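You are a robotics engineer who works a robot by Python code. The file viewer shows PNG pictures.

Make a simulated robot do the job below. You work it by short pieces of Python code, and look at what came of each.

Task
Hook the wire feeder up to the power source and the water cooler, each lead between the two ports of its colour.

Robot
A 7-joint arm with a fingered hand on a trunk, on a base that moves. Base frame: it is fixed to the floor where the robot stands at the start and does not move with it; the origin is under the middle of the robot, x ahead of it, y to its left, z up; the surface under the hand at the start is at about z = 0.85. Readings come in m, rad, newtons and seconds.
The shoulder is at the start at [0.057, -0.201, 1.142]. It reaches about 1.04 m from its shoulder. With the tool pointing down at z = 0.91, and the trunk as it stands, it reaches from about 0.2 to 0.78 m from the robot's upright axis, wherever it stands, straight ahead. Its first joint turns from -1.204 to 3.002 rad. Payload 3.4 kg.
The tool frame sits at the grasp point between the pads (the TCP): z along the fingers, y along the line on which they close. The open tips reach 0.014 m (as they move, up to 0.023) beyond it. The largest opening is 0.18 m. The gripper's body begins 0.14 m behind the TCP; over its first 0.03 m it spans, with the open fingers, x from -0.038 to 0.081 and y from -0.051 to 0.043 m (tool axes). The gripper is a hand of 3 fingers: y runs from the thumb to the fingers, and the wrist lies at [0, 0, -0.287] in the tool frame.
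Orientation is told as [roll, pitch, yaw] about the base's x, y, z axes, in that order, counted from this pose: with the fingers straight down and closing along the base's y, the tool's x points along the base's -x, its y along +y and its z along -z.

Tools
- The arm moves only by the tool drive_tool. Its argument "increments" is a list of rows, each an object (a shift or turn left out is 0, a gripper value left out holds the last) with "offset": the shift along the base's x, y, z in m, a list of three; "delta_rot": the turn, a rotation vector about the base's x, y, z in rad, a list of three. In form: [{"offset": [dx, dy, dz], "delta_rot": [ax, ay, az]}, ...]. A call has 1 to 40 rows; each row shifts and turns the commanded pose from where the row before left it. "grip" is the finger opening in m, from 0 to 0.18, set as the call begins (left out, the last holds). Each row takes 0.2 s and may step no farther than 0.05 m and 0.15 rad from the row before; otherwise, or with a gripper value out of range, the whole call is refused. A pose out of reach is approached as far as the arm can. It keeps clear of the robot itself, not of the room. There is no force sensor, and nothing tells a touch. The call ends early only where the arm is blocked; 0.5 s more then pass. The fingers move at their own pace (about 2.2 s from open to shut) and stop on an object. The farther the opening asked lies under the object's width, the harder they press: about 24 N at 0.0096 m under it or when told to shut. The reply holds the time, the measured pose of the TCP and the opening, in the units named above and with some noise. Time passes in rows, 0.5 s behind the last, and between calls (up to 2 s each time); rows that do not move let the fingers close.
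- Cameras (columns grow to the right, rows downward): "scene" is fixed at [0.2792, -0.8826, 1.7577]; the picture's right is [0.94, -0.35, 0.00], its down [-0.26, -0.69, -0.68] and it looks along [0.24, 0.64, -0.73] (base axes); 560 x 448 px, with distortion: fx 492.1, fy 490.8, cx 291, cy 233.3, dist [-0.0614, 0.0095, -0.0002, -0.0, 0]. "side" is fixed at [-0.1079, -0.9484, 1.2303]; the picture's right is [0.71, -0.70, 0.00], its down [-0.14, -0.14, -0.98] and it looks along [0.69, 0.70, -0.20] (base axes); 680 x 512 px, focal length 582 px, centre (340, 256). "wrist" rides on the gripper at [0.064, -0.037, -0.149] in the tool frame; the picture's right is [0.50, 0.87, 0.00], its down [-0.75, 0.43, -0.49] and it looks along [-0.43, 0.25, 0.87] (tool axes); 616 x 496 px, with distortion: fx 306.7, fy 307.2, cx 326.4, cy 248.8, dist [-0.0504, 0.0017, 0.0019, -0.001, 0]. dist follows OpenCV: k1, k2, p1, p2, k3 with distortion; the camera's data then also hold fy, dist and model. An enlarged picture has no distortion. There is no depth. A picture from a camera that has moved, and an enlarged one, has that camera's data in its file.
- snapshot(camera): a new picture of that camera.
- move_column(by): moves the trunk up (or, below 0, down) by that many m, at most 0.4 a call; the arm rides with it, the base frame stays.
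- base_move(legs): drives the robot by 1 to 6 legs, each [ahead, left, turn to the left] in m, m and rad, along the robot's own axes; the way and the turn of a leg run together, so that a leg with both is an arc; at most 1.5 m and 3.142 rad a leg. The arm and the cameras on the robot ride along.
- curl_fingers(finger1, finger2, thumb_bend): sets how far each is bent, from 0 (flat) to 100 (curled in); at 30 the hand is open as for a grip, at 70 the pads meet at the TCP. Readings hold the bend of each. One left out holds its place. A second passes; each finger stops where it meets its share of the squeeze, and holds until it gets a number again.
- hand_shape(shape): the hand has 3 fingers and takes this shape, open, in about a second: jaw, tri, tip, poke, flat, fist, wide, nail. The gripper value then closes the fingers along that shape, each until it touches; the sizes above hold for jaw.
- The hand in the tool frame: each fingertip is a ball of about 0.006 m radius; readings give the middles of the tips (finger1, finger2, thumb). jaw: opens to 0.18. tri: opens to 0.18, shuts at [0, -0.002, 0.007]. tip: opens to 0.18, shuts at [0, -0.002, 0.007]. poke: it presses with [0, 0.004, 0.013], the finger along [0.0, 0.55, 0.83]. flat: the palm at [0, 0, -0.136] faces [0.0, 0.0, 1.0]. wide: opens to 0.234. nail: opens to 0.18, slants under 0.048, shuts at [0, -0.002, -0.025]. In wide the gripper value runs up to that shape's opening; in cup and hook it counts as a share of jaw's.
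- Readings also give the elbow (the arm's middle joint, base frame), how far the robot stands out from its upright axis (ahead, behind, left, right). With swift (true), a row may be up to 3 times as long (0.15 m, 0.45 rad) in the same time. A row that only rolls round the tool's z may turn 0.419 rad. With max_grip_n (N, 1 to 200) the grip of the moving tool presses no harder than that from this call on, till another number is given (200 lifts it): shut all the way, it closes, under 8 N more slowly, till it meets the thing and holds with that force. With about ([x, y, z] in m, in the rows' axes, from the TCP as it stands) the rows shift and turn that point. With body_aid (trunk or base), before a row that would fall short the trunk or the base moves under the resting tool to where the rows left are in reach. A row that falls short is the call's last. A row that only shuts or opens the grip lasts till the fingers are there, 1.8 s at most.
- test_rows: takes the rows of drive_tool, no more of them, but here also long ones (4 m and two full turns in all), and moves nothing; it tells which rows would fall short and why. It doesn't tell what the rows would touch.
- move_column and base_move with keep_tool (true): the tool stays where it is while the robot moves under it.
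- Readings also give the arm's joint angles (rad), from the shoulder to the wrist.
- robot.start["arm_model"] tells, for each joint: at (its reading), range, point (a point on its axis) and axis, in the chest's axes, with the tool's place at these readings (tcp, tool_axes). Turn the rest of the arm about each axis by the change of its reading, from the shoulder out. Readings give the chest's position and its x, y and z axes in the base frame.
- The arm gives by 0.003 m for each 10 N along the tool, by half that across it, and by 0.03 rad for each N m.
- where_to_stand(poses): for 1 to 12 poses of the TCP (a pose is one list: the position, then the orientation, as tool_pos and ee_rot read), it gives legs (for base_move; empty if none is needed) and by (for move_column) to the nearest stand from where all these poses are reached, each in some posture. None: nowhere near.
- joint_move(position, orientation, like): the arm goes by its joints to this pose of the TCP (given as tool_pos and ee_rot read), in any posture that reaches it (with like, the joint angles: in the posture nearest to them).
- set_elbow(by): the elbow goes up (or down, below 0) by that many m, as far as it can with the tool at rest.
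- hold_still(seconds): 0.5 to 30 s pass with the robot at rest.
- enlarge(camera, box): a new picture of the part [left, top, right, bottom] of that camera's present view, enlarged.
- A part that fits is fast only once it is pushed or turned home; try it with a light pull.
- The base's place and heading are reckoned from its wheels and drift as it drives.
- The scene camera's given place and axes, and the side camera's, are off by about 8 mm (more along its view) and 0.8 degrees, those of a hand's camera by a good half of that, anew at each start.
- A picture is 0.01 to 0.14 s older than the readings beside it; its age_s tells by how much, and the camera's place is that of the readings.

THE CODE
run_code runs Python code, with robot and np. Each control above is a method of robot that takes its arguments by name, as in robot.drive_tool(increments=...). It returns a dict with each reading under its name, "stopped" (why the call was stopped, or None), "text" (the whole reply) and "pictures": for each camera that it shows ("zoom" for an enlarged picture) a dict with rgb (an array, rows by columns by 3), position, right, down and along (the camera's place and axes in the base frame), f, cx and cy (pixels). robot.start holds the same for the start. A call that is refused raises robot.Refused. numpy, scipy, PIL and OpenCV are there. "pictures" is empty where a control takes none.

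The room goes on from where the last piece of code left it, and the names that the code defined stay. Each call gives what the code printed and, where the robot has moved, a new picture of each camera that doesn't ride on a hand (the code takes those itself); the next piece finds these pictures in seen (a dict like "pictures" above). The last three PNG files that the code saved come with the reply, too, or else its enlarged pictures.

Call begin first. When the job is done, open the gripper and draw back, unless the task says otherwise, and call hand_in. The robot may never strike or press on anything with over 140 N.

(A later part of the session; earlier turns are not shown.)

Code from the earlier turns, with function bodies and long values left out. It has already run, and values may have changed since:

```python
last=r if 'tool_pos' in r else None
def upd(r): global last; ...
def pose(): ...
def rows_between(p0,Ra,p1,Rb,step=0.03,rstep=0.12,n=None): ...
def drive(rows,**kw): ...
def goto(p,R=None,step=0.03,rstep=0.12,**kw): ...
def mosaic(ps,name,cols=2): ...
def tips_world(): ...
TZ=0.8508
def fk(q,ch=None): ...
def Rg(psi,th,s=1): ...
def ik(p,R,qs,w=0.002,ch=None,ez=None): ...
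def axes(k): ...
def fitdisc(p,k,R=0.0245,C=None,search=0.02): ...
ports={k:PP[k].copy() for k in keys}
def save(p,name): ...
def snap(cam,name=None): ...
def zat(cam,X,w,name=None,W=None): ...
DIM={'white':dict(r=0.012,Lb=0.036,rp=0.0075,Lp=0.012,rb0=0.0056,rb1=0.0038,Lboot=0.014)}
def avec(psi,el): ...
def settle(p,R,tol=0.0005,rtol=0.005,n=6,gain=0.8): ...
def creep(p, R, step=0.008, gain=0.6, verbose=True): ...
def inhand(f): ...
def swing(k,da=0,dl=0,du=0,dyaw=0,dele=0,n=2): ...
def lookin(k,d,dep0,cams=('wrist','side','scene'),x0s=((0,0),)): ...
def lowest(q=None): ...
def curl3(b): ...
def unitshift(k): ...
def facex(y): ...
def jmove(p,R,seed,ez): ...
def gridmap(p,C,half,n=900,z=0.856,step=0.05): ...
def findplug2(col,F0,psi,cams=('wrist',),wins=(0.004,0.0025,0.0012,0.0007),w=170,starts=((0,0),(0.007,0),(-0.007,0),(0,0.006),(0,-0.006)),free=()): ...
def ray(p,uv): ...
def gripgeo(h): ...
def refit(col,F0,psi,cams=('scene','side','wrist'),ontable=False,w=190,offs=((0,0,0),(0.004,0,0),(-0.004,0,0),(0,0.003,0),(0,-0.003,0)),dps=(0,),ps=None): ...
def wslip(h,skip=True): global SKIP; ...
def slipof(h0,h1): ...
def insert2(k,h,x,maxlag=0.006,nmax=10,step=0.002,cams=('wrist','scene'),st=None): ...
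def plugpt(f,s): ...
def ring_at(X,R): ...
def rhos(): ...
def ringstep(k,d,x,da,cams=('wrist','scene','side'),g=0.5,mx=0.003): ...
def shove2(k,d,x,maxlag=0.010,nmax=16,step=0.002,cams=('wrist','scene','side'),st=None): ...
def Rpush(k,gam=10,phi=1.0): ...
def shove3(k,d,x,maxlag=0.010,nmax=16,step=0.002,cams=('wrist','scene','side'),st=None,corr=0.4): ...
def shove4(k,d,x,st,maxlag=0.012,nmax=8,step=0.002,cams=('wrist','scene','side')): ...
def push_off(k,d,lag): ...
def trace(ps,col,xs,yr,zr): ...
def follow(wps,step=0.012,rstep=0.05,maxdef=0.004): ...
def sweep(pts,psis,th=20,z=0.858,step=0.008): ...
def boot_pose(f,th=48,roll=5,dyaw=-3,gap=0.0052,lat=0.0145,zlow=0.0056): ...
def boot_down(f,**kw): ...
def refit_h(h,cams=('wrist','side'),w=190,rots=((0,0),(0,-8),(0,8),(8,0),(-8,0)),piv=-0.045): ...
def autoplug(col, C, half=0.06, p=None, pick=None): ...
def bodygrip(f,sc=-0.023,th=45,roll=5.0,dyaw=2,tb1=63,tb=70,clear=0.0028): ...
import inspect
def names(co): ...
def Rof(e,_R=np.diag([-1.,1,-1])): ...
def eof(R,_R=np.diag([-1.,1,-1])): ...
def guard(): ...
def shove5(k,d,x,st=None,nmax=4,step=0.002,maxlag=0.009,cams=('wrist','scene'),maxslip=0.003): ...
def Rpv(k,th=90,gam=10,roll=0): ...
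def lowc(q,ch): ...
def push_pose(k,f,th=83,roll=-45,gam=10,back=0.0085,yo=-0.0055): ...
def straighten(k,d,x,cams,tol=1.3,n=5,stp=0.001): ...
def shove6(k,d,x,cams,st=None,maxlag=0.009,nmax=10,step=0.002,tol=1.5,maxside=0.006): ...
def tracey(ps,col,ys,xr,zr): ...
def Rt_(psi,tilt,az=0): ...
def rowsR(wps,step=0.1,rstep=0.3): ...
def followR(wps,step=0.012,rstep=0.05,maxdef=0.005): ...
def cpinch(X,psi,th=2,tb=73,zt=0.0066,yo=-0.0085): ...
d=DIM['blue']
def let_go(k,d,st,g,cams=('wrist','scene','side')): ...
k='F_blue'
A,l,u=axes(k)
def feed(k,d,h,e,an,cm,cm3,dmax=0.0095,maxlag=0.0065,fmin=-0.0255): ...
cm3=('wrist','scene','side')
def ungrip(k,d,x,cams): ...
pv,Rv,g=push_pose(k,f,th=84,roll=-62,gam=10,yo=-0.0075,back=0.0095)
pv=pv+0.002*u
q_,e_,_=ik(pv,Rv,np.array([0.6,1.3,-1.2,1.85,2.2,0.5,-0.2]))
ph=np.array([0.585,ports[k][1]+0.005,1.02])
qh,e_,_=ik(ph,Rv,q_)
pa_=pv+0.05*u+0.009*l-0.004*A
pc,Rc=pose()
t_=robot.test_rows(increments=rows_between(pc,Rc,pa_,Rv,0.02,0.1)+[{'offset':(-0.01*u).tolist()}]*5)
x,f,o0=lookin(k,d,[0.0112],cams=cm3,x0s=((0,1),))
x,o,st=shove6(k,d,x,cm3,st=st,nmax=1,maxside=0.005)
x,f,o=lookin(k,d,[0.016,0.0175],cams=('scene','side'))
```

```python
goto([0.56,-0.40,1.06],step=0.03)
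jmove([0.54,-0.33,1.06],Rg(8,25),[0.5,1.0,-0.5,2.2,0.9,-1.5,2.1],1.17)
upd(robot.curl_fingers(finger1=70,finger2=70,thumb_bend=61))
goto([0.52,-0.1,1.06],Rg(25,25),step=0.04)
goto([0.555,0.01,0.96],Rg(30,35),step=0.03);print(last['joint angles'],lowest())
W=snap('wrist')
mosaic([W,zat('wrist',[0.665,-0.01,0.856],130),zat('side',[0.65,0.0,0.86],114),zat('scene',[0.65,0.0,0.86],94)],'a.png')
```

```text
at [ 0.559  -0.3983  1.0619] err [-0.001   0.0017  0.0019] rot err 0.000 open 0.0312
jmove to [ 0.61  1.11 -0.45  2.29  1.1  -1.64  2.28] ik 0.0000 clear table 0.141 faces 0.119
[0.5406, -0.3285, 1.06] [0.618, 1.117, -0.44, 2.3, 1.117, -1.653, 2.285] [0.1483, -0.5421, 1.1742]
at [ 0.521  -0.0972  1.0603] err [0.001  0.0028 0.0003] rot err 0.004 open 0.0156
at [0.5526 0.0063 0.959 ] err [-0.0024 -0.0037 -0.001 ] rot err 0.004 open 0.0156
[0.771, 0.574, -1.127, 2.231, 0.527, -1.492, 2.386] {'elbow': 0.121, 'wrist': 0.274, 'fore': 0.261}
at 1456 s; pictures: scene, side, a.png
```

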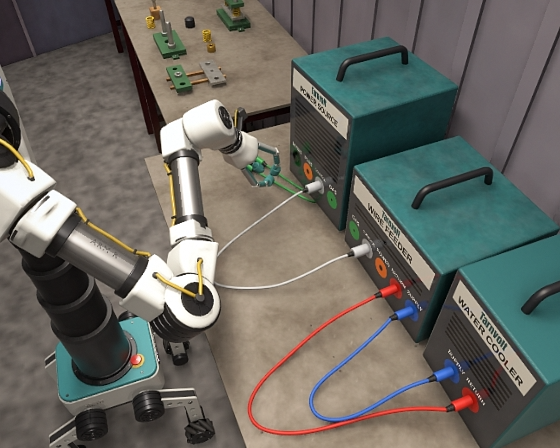

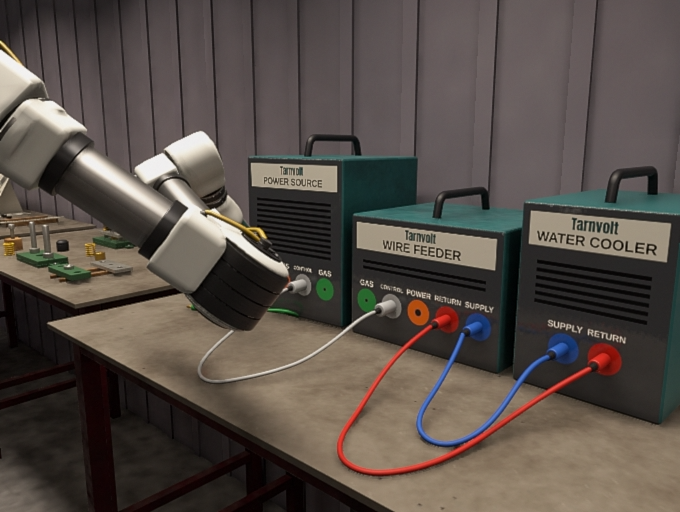

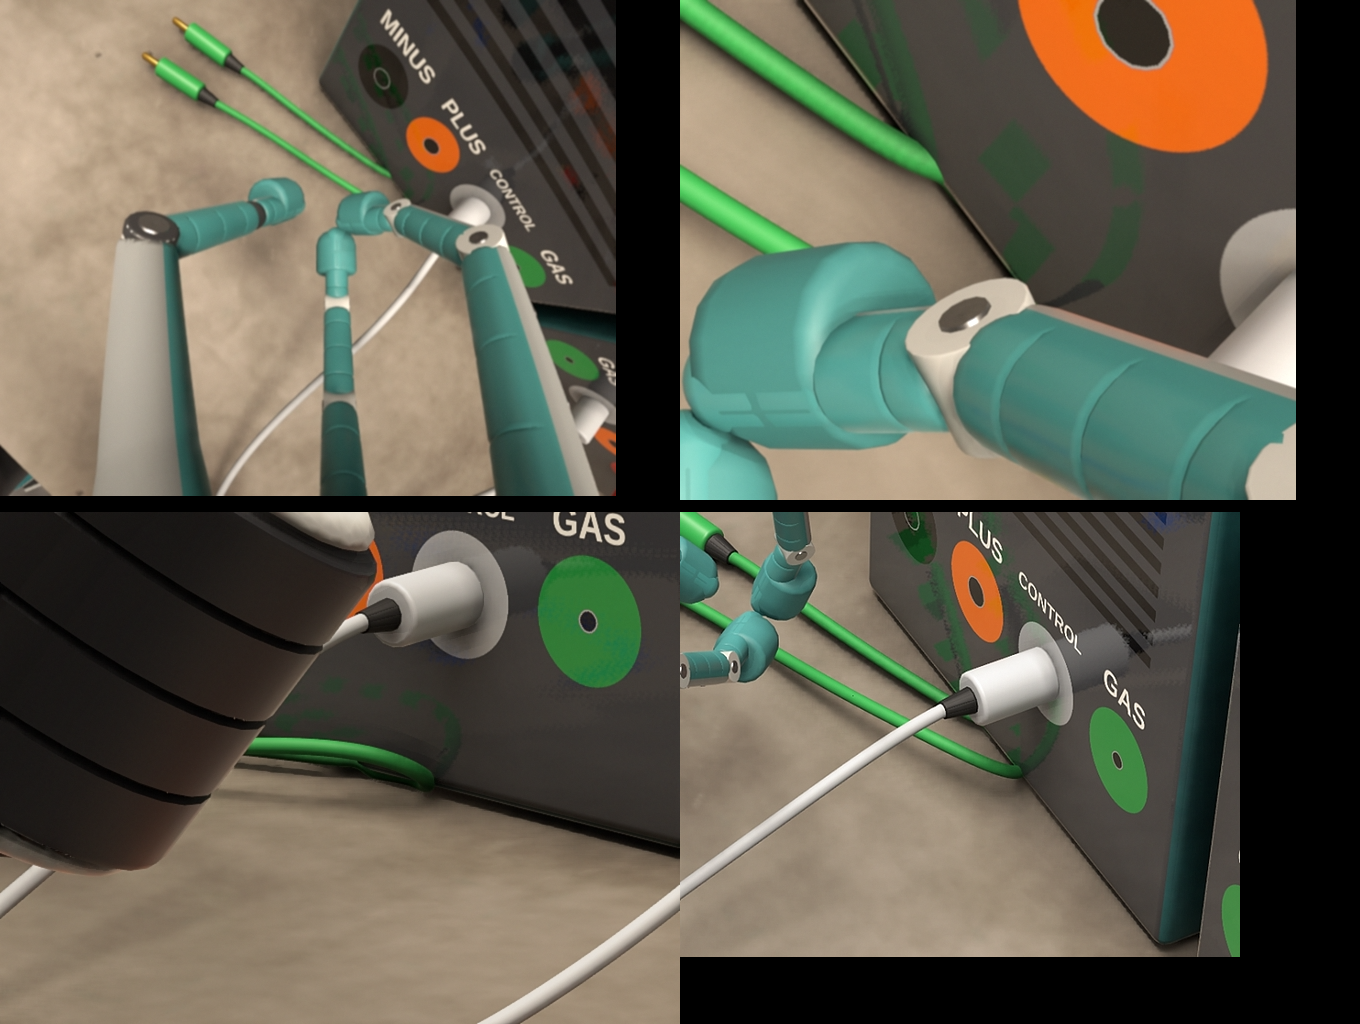

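```python
goto([0.575,0.06,0.95],Rg(112,4),step=0.03,rstep=0.14);print(last['joint angles'],lowest())
W=snap('wrist');pw=zat('wrist',[0.60,0.07,0.86],330);pd_=zat('side',[0.60,0.08,0.86],114)
DIM['green']=dict(r=0.0075,Lb=0.036,rp=0.003,Lp=0.015,rb0=0.0055,rb1=0.004,Lboot=0.013,id=4)
out=autoplug('green',[0.565,0.185,0],half=0.05,p=W)
save(gridmap(W,[0.6,0.09],0.14,n=700,z=0.862,step=0.02),'a.png')
tr=tracey([pw,pd_],'green',np.arange(0.02,0.13,0.02),(0.56,0.622),(0.852,0.885))
save(pd_,'b.png')
```

```text
at [0.5768 0.0597 0.9504] err [ 0.0018 -0.0003  0.0004] rot err 0.006 open 0.0156
[1.264, 0.253, -1.326, 1.606, 1.299, -1.682, 0.911] {'elbow': 0.246, 'wrist': 0.318, 'fore': 0.336}
blob [0.5809 0.1855 0.8583] axis 112 area 629 [17. 37.]
blob [0.5454 0.1701 0.8583] axis 115 area 601 [16. 37.]
[0.612  0.02   0.8725] h 21.7 -0.13
[0.5985 0.04   0.8725] h 21.7 0.02
[0.6215 0.06   0.885 ] h 34.2 -0.19
[0.589 0.08  0.863] h 12.2 0.66
[0.58   0.1    0.8615] h 10.7 0.65
[0.57   0.12   0.8605] h 9.7 0.66
at 1459 s; pictures: scene, side, a.png, b.png
```

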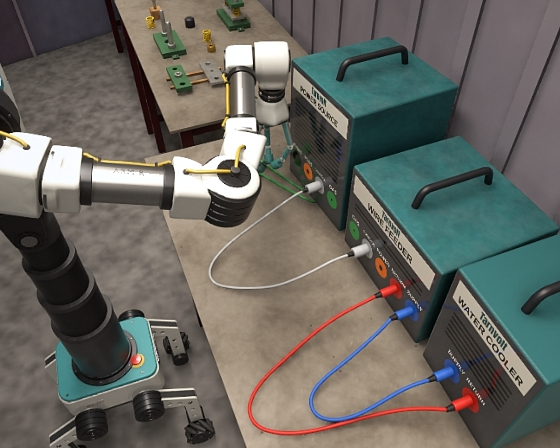

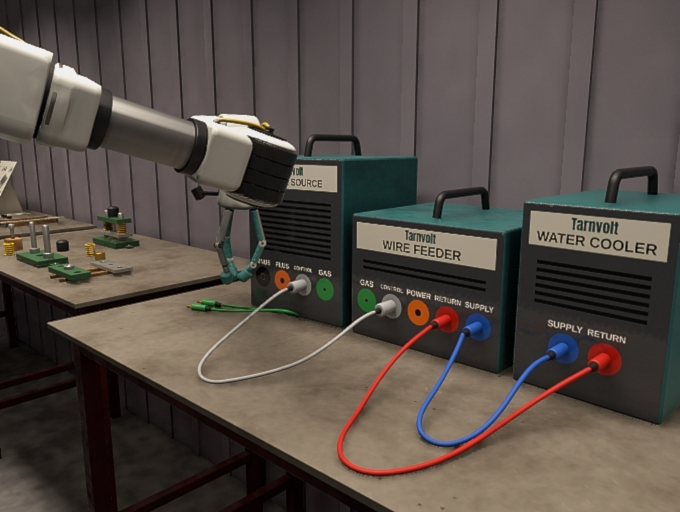

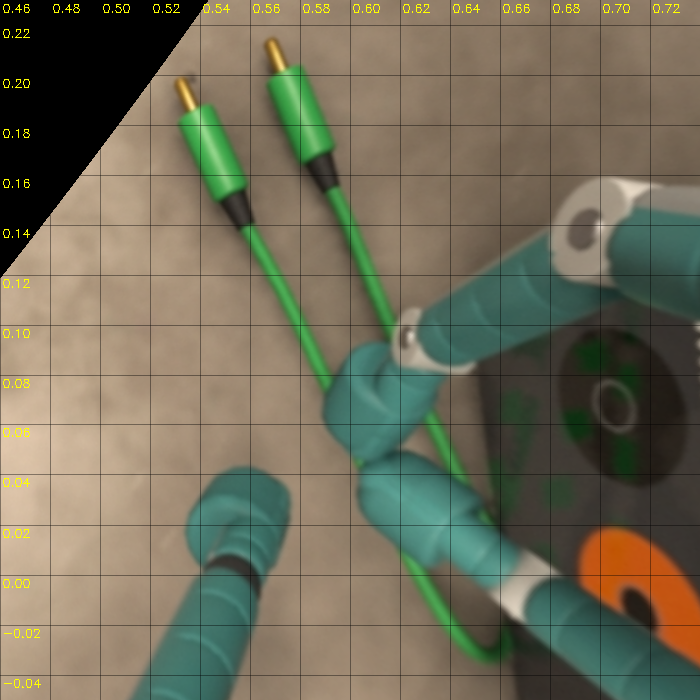

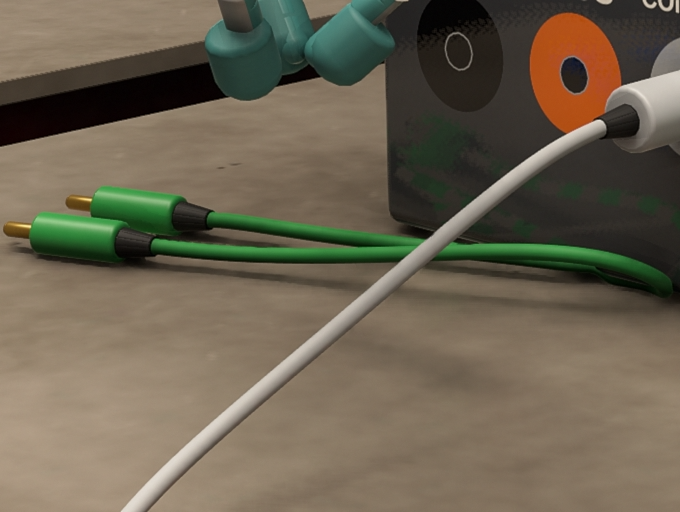

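```python
c=out[1][0]
f,o=findplug2('green',c+0.018*avec(np.radians(115),0),115,cams=('wrist','side'),free=('r','Lb','rp','Lp','rb0','rb1','Lboot'))
upd(robot.curl_fingers(finger1=70,finger2=70,thumb_bend=62))
Cc=np.array([0.598,0.061,TZ+0.0125]);Re=Rt_(115,14,25);pe=Cc-Re@np.array([0,-0.0085,0.0075])
goto(pe-0.04*Re[:,2],Re,step=0.02)
ok=creep(pe,Re,step=0.01,verbose=False);settle(pe,Re,tol=0.0008,n=2,gain=0.6);print((tips_world()-[0,0,TZ]).round(4).tolist(),last['fingertips'])
mosaic(o+[zat('wrist',Cc,220),zat('side',Cc,114)],'a.png')
```

```text
F [0.5381 0.1847 0.8606] psi 114.6 el 0.0 n [234, 171] med 0.03 {'r': 0.0077, 'Lb': 0.0361, 'rp': 0.0028, 'Lp': 0.0156, 'rb0': 0.0056, 'rb1': 0.004, 'Lboot': 0.0128, 'id': 4.0}
at [0.5949 0.0619 0.9104] err [-0.0002  0.0023 -0.001 ] rot err 0.003 open 0.0131
settled 0 err mm [0.3 0.2 0.2] rot [ 0.    -0.003 -0.   ]
[[0.6058, 0.0707, 0.0159], [0.6112, 0.0606, 0.0159], [0.5836, 0.0543, 0.0091]] [[0.0055, 0.0036, 0.0068], [-0.0059, 0.0042, 0.0069], [0.0001, -0.0243, 0.0069]]
at 1465 s; pictures: scene, side, a.png
```

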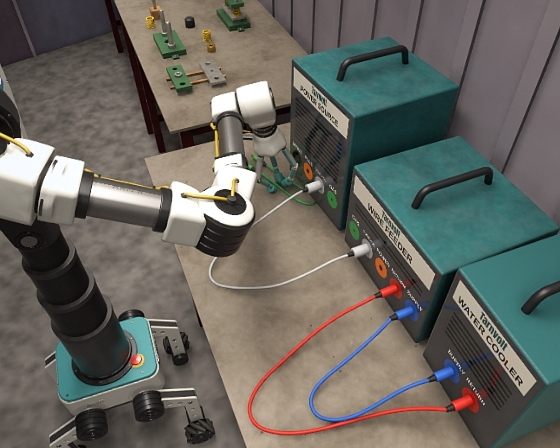

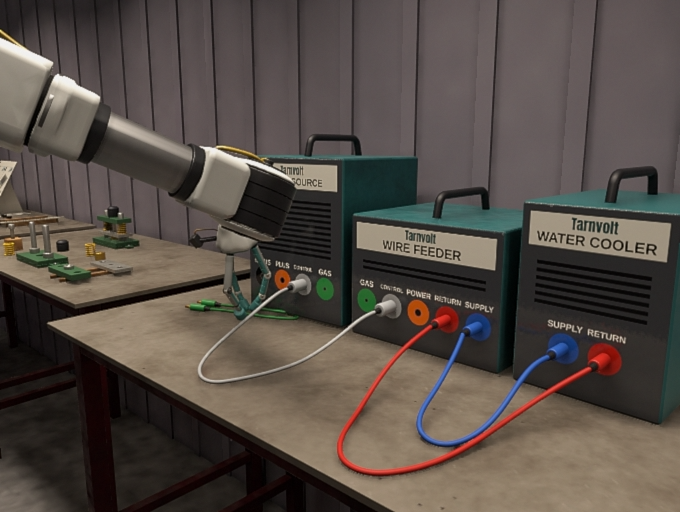

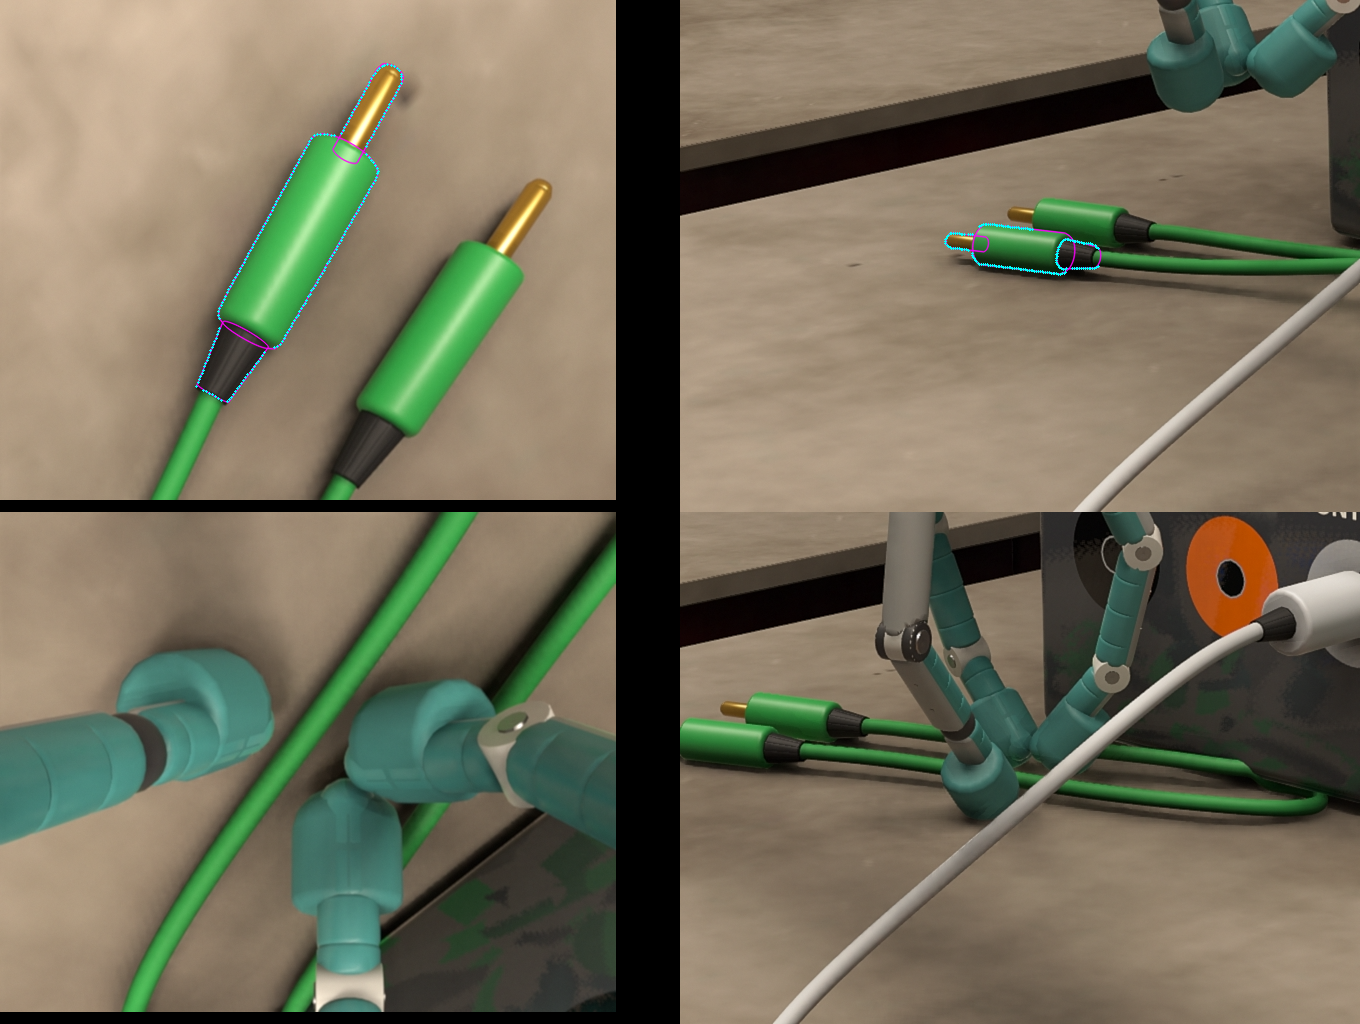

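```python
DIM['green']=dict(r=0.0076,Lb=0.0361,rp=0.0028,Lp=0.0155,rb0=0.0056,rb1=0.004,Lboot=0.0128,id=4)
goto(pe+[-0.012,0.015,0.04],Rt_(115,5,25),step=0.012)
W=snap('wrist');pw=zat('wrist',[0.585,0.09,0.86],260);pd_=zat('side',[0.585,0.09,0.86],114)
tr=tracey([pw,pd_],'green',np.arange(0.08,0.135,0.01),(0.55,0.598),(0.852,0.87))
mosaic([gridmap(W,[0.59,0.09],0.07,n=560,z=0.857,step=0.01),pd_],'a.png')
```

```text
at [0.5913 0.0802 0.9123] err [-0.0005  0.0015 -0.0003] rot err 0.004 open 0.0131
[0.5885 0.08   0.8595] h 8.7 0.59
[0.5845 0.09   0.86  ] h 9.2 0.61
[0.5805 0.1    0.86  ] h 9.2 0.61
[0.576 0.11  0.86 ] h 9.2 0.6
[0.571  0.12   0.8605] h 9.7 0.63
[0.5655 0.13   0.8605] h 9.7 0.64
at 1466 s; pictures: scene, side, a.png
```

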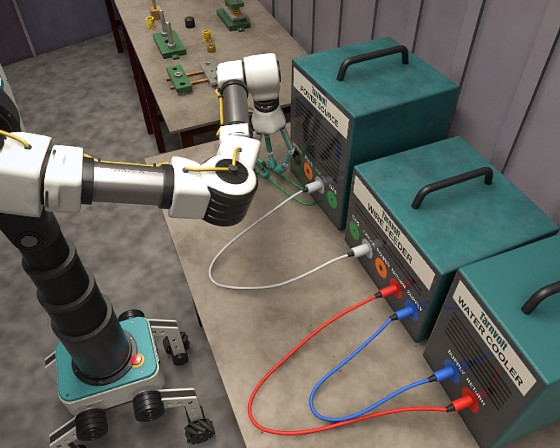

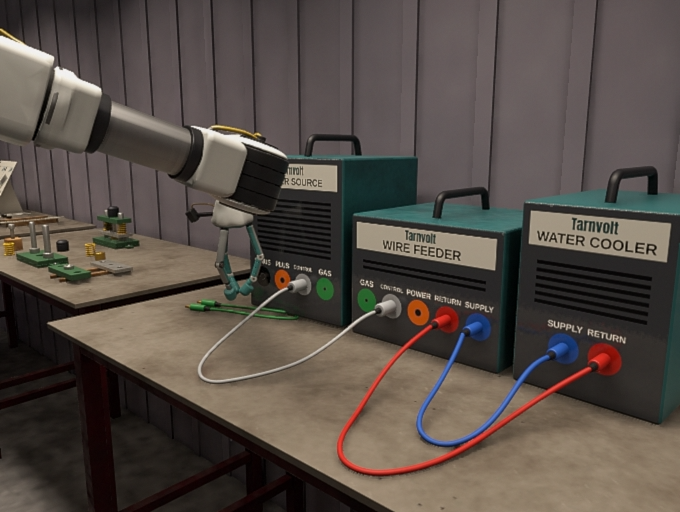

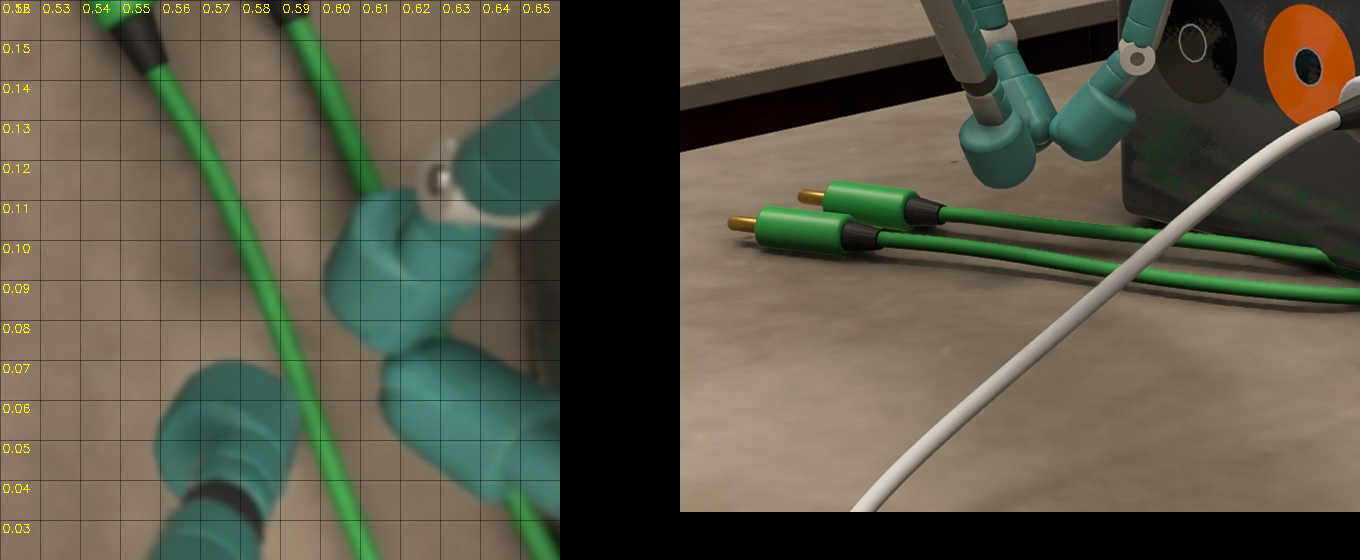

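```python
Cc=np.array([0.5865,0.085,TZ+0.0082]);Re=Rt_(113,4,25);pe=Cc-Re@np.array([0,-0.0085,0.0075])
goto(pe+[0,0,0.025],Re,step=0.012)
ok=creep(pe,Re,step=0.009,verbose=False);settle(pe,Re,tol=0.0008,n=2,gain=0.6);print((tips_world()-[0,0,TZ]).round(4).tolist(),last['fingertips'])
i0=zat('wrist',Cc,220)
upd(robot.curl_fingers(thumb_bend=73));print(last['fingertips'],last['bend'])
drive([{'offset':[0,0,0.001]}]);upd(robot.curl_fingers(thumb_bend=73));print(last['fingertips'],last['bend'])
i1=zat('wrist',Cc,220)
pa,_=pose();dv=np.array([np.cos(np.radians(150)),np.sin(np.radians(150)),0.1])
for i in range(3):
    drive([{'offset':(0.0035*dv).tolist()}]*2);print((pose()[0]-pa).round(4),last['fingertips'])
print(unitshift('P_white'))
mosaic([i0,i1,snap('wrist'),zat('side',[0.62,0.04,0.86],114)],'a.png')
```

```text
at [0.5951 0.0874 0.8911] err [ 0.0013 -0.0007 -0.001 ] rot err 0.003 open 0.0131
settled 1 err mm [ 0.3  0.3 -0.2] rot [ 0.001  0.002 -0.   ]
[[0.5951, 0.0945, 0.01], [0.6001, 0.0842, 0.0099], [0.5716, 0.0786, 0.0079]] [[0.0055, 0.0036, 0.0068], [-0.0059, 0.0042, 0.0069], [0.0001, -0.0243, 0.0069]]
[[0.0057, 0.0067, 0.0078], [-0.0063, 0.0071, 0.0071], [-0.0003, -0.0086, 0.0069]] [69.0, 69.0, 69.0]
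[[0.0057, 0.0067, 0.0078], [-0.0063, 0.0071, 0.0071], [-0.0003, -0.0086, 0.0069]] [69.0, 69.0, 69.0]
[-0.0067  0.0032  0.    ] [[0.0057, 0.0067, 0.0078], [-0.0068, 0.0081, 0.0078], [-0.0003, -0.0086, 0.0069]]
[-0.0102  0.004   0.0013] [[0.0057, 0.0067, 0.0078], [-0.0068, 0.0081, 0.0078], [-0.0003, -0.0086, 0.0069]]
[-0.0168  0.0052  0.0014] [[0.0052, 0.0081, 0.0082], [-0.0083, 0.0097, 0.0079], [-0.0006, -0.0069, 0.0065]]
[ 0.  -0.1  1.2]
at 1476 s; pictures: scene, side, a.png
```

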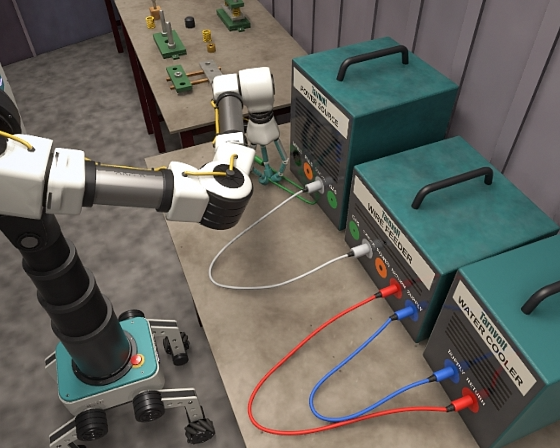

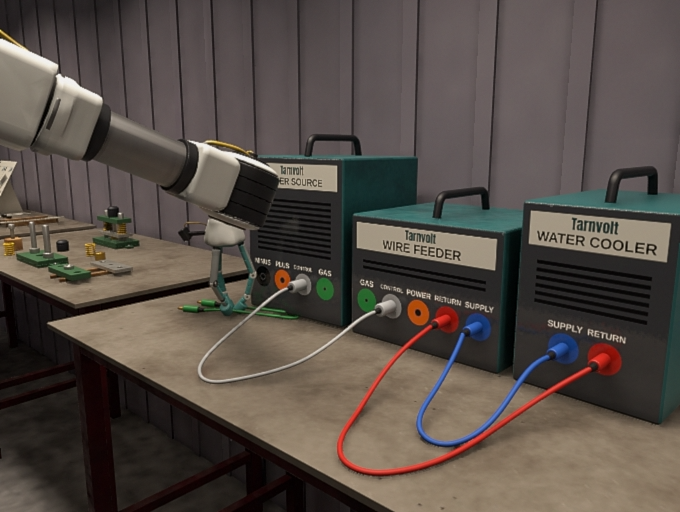

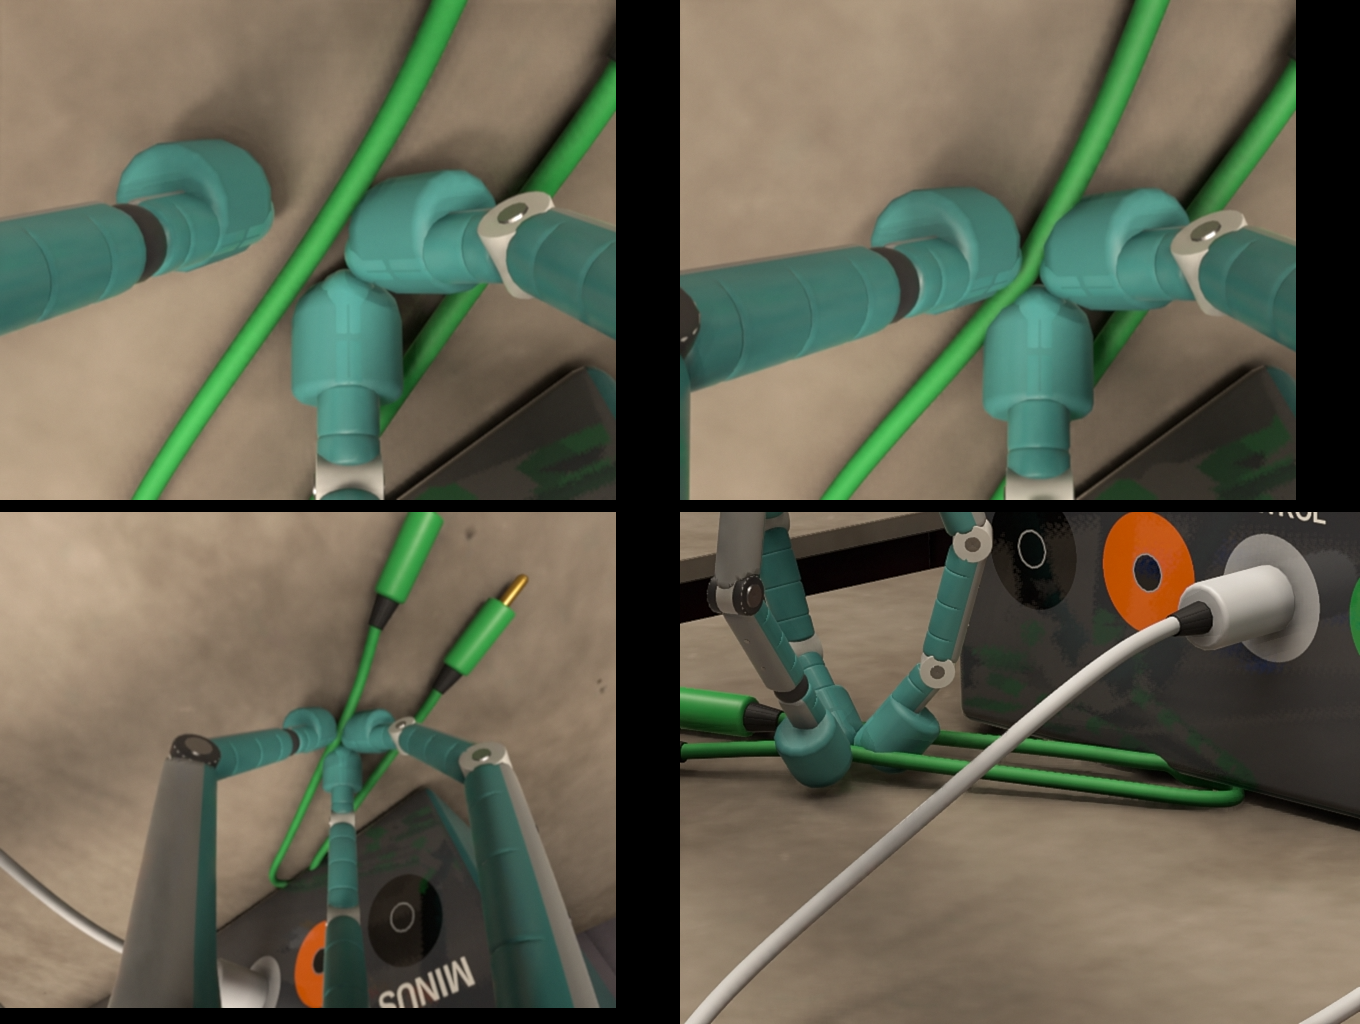

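```python
E_=np.array([0.662,-0.028,0]);pc,Rc=pose();off=Rc@np.array([0,0.0,0.0075]);Pn=pc+off;rad=np.hypot(*(Pn-E_)[:2]);a0=np.degrees(np.arctan2(*(Pn-E_)[1::-1]));print(Pn,rad,a0)
drive([{'offset':(-0.002*avec(np.radians(a0),0)).tolist()}]*3)
for ang in (a0+10,a0+20,a0+30,166):
    R_=Rt_(ang-4,4,25);X_=E_+(rad-0.004)*avec(np.radians(ang),0);X_[2]=TZ+0.012
    goto(X_-R_@np.array([0,0,0.0075]),R_,step=0.008,rstep=0.06);print(last['fingertips'])
print(unitshift('P_white'))
mosaic([snap('wrist'),zat('side',[0.6,0.0,0.86],140)],'a.png')
```

```text
[0.5788 0.0924 0.8628] 0.14631574421457805 124.64801278935936
at [0.5629 0.0751 0.8695] err [ 0.0014  0.0021 -0.0008] rot err 0.009 open 0.0005
[[0.0052, 0.0081, 0.0082], [-0.0082, 0.008, 0.0083], [-0.0006, -0.0069, 0.0065]]
at [0.5442 0.0548 0.8707] err [-0.0013  0.0007  0.0004] rot err 0.006 open 0.0005
[[0.0052, 0.0081, 0.0082], [-0.0082, 0.008, 0.0083], [-0.0006, -0.0069, 0.0065]]
at [0.5326 0.0322 0.8711] err [-0.0003 -0.0005  0.0008] rot err 0.006 open 0.0005
[[0.0052, 0.0081, 0.0082], [-0.0082, 0.008, 0.0083], [-0.0006, -0.0069, 0.0065]]
at [0.5253 0.0059 0.8703] err [ 0.0019 -0.0003  0.    ] rot err 0.004 open 0.0005
[[0.0052, 0.0081, 0.0082], [-0.0082, 0.008, 0.0083], [-0.0006, -0.0069, 0.0065]]
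[ 0.  -0.2  1.2]
at 1482 s; pictures: scene, side, a.png
```

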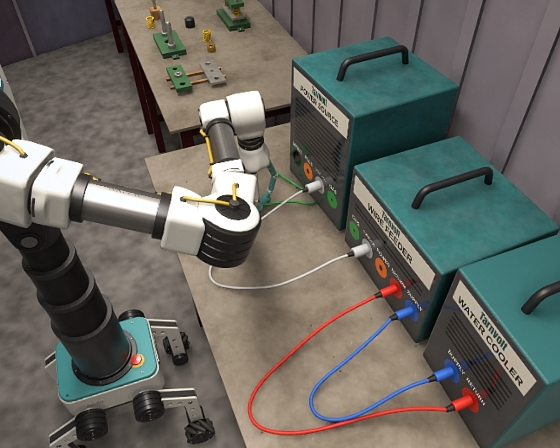

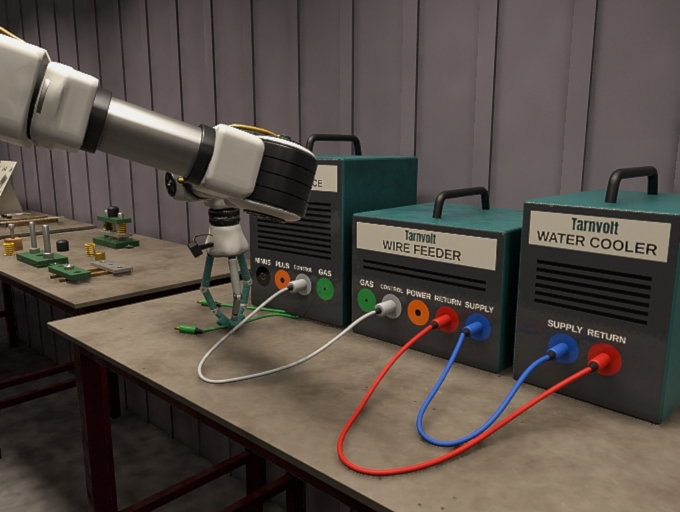

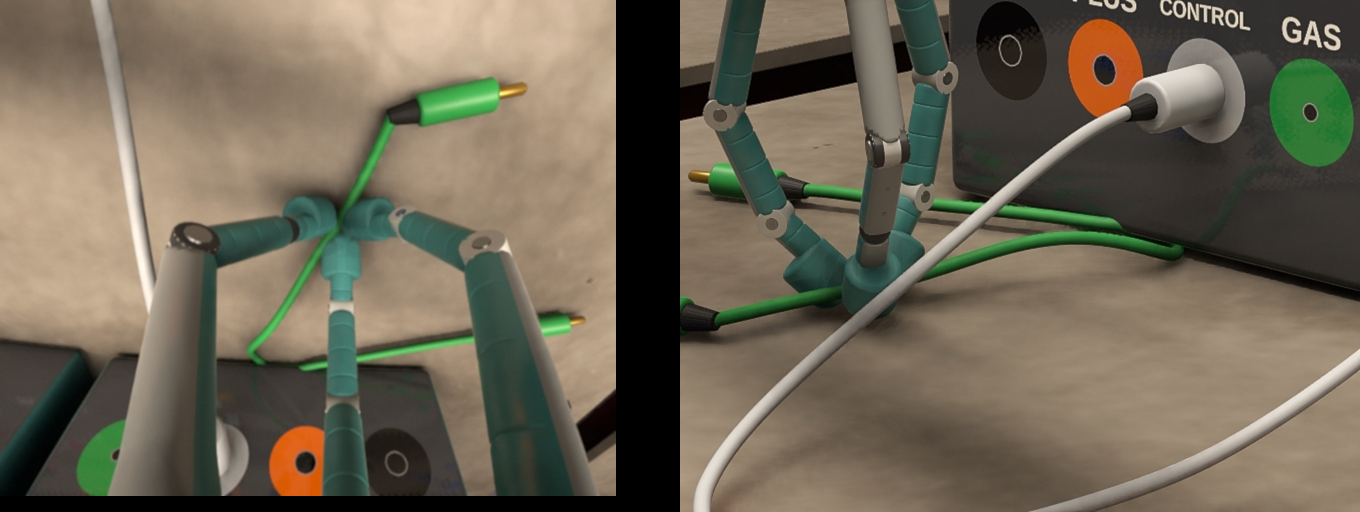

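```python
pa,_=pose();dv=avec(np.radians(172),0);tot=0;ims=[]
for i in range(10):
    drive([{'offset':(0.002*dv).tolist()}]*2);tot+=0.004
    lag=tot-(pose()[0]-pa)@dv;us=unitshift('P_white')
    print('cmd %.0f lag %.1f'%(tot*1e3,lag*1e3),np.round(np.array(last['fingertips'])*1000).astype(int).tolist(),us)
    if i%3==2: ims.append(zat('side',[0.62,0.0,0.86],114))
    if lag>0.008 or (us is not None and np.abs(us).max()>4): break
mosaic(ims[-2:]+[snap('wrist'),zat('side',[0.6,0.0,0.86],140)],'a.png')
```

```text
cmd 4 lag -2.2 [[5, 8, 8], [-8, 8, 8], [-1, -7, 6]] [ 0.  -0.1  1.1]
cmd 8 lag 1.4 [[5, 8, 8], [-8, 8, 8], [-1, -7, 6]] [ 0.  -0.2  1.2]
cmd 12 lag 2.8 [[4, 8, 7], [-8, 9, 9], [-1, -7, 6]] [ 0.  -0.1  1.2]
cmd 16 lag 4.3 [[2, 8, 8], [-11, 10, 10], [0, -6, 7]] [ 0.  -0.2  1.2]
cmd 20 lag -3.1 [[5, 6, 7], [-8, 5, 8], [0, -4, 6]] [ 0.  -0.2  1.2]
cmd 24 lag -2.8 [[5, 6, 7], [-10, 5, 8], [0, -3, 5]] [ 0.  -0.3  1.2]
cmd 28 lag 0.7 [[5, 6, 7], [-12, 5, 8], [0, -2, 5]] [ 0.  -0.1  1.2]
cmd 32 lag -0.9 [[5, 6, 7], [-9, 5, 8], [1, -3, 5]] [ 0.  -0.1  1.2]
cmd 36 lag -1.3 [[5, 6, 7], [-7, 4, 8], [1, -3, 5]] [ 0.  -0.1  1.1]
cmd 40 lag -1.3 [[5, 6, 7], [-7, 4, 8], [1, -3, 5]] [ 0.  -0.2  1.1]
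at 1490 s; pictures: scene, side, a.png
```

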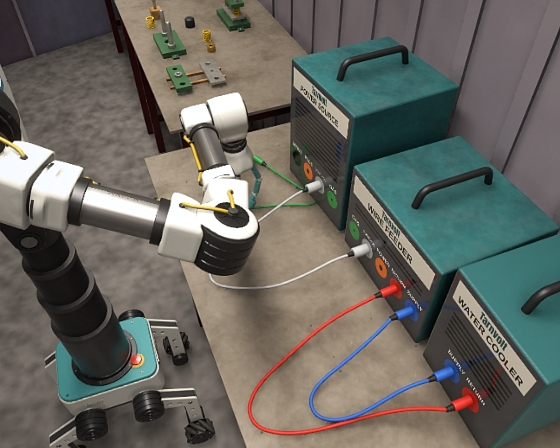

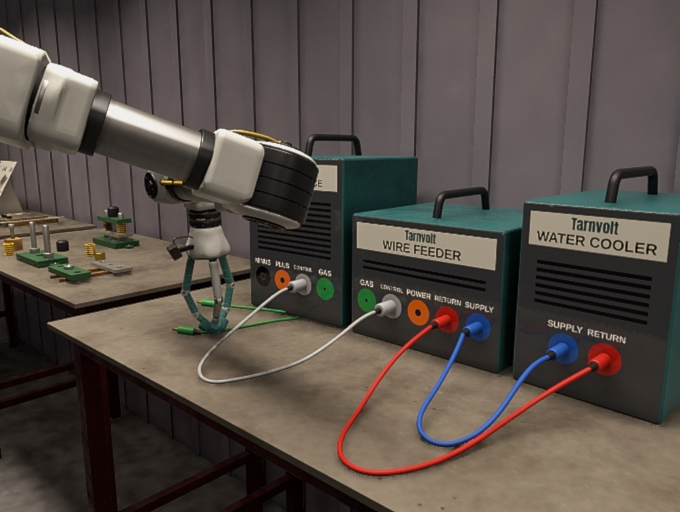

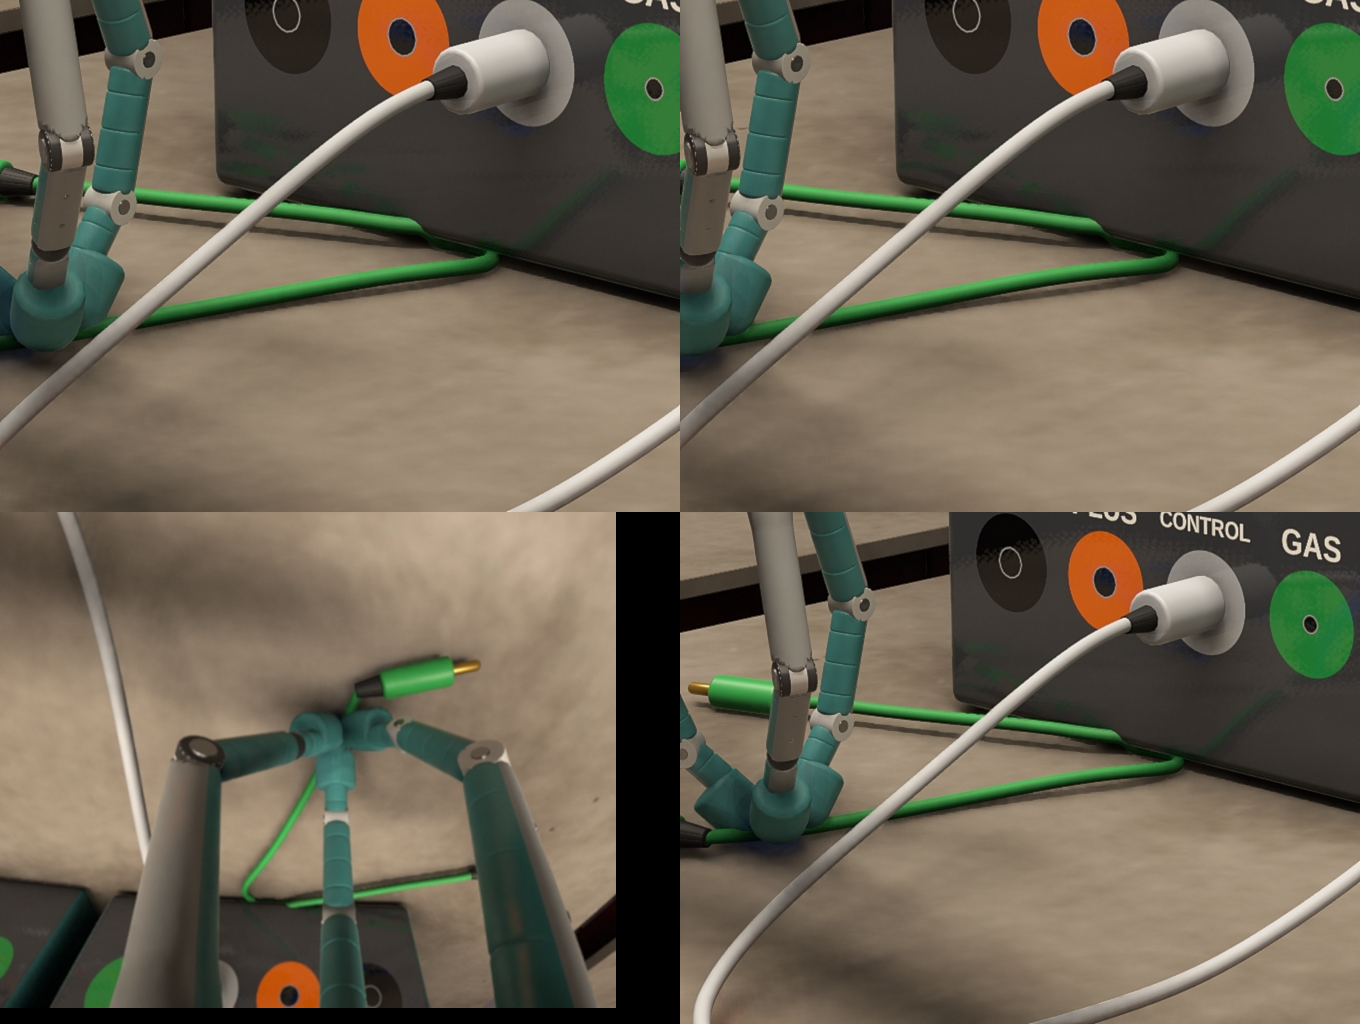

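```python
upd(robot.curl_fingers(thumb_bend=60));drive([{'offset':[0,0,0.015]}]*5)
goto([0.55,0.0,0.96],Rg(60,30),step=0.025,rstep=0.14)
goto([0.585,-0.02,0.935],Rg(25,50),step=0.02,rstep=0.1);print(last['joint angles'],lowest())
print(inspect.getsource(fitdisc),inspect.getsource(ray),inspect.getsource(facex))
W=snap('wrist')
mosaic([W,zat('wrist',[0.662,-0.01,0.854],110),zat('side',[0.662,-0.01,0.858],60),zat('scene',[0.662,-0.01,0.858],60)],'a.png')
```

```text
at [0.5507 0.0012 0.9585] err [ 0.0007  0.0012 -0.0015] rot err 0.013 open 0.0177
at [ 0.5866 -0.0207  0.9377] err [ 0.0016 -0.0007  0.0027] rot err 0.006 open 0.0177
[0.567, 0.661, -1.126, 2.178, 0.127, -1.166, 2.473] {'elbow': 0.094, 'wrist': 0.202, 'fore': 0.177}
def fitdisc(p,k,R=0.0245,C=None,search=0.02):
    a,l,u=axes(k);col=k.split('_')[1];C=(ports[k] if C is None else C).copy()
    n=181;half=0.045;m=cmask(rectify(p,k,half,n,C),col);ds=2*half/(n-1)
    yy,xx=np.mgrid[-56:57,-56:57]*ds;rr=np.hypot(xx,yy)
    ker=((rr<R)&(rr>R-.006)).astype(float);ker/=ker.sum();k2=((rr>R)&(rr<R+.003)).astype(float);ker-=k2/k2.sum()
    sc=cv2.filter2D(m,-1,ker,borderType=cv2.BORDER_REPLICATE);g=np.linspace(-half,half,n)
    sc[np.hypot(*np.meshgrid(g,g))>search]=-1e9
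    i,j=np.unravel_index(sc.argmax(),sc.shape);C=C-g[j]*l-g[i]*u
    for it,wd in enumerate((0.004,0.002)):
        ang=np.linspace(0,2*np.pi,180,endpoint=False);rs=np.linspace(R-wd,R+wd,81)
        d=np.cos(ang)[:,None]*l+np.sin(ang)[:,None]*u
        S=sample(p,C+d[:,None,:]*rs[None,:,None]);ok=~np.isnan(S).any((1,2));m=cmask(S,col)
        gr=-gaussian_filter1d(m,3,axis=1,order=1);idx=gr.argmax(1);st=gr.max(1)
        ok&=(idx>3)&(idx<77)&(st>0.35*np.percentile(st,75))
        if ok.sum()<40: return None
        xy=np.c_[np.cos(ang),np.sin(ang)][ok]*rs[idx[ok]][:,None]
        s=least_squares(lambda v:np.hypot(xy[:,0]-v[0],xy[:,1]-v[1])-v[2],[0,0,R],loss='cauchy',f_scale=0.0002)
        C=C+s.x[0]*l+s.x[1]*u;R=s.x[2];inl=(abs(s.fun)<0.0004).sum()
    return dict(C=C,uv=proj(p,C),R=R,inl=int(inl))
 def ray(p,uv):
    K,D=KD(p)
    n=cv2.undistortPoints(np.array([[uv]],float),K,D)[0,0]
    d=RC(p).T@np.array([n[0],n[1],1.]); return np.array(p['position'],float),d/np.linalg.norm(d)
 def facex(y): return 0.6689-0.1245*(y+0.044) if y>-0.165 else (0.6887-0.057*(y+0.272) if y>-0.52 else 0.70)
at 1498 s; pictures: scene, side, a.png
```

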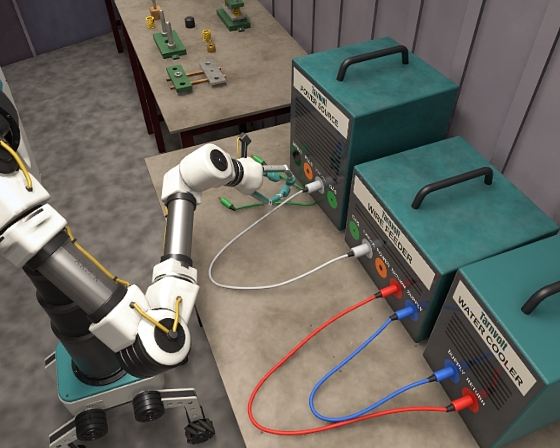

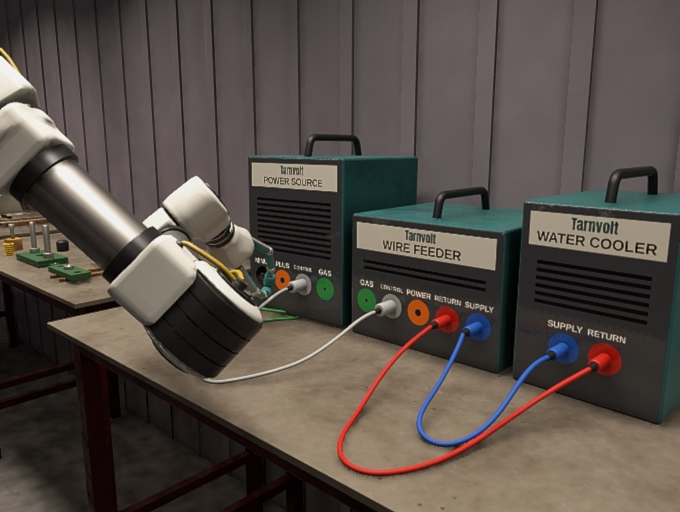

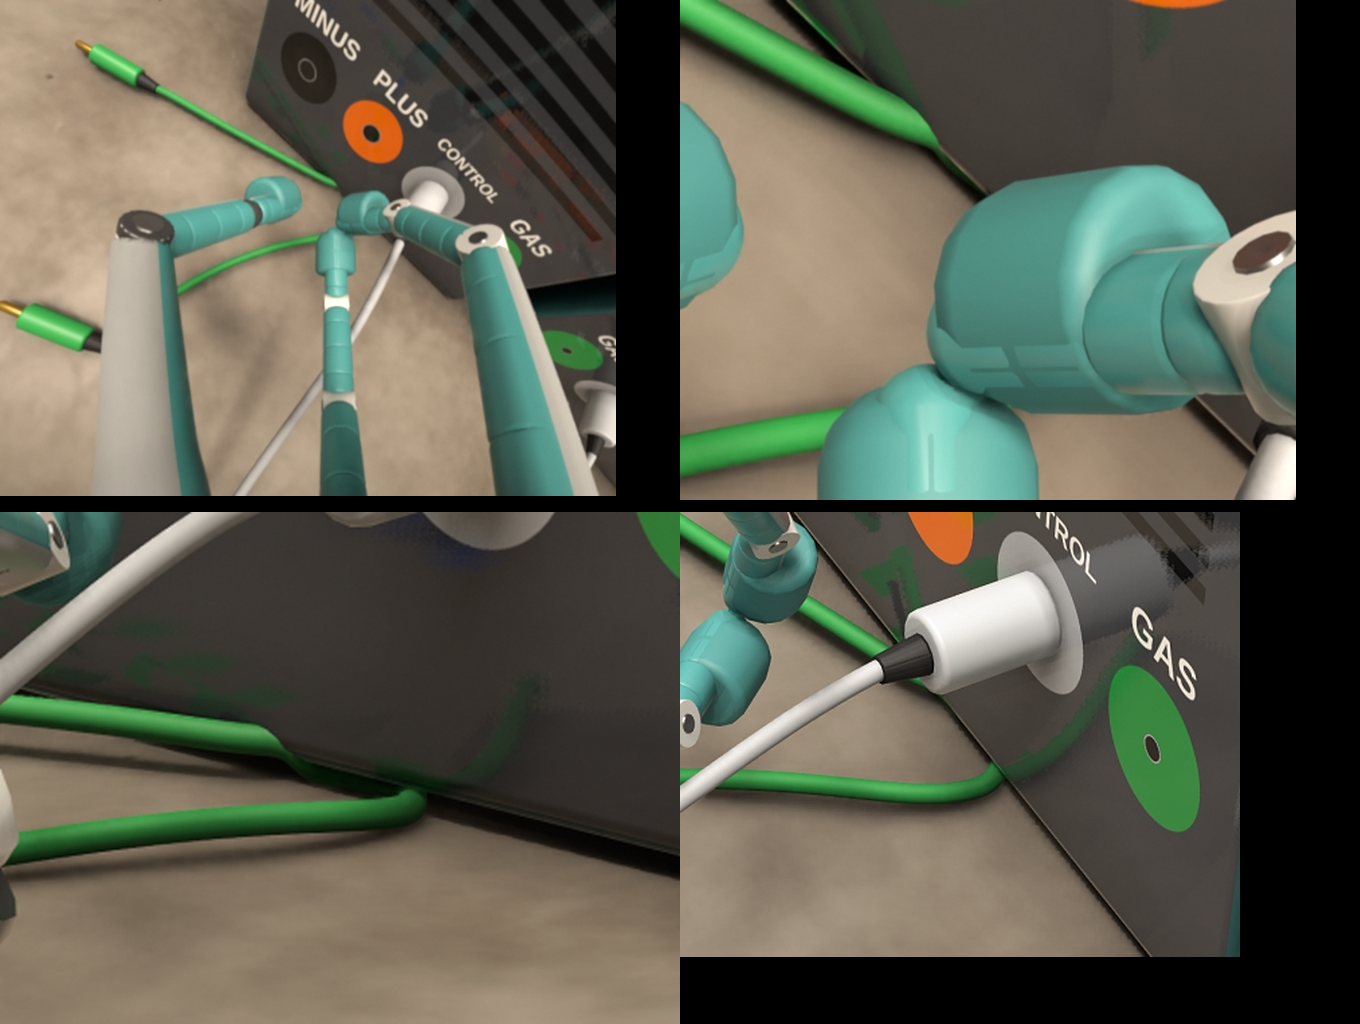

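```python
import time
from PIL import Image
s=robot.snapshot(camera='scene'); Image.fromarray(s['pictures']['scene']['rgb']).resize((1120,896)).save('a.png')
s=robot.snapshot(camera='side'); Image.fromarray(s['pictures']['side']['rgb']).resize((1360,1024)).save('b.png')
s=robot.snapshot(camera='wrist'); Image.fromarray(s['pictures']['wrist']['rgb']).resize((1232,992)).save('c.png')
print(s['text'])
```

```text
taken
at 1498 s; pictures: a.png, b.png, c.png
```

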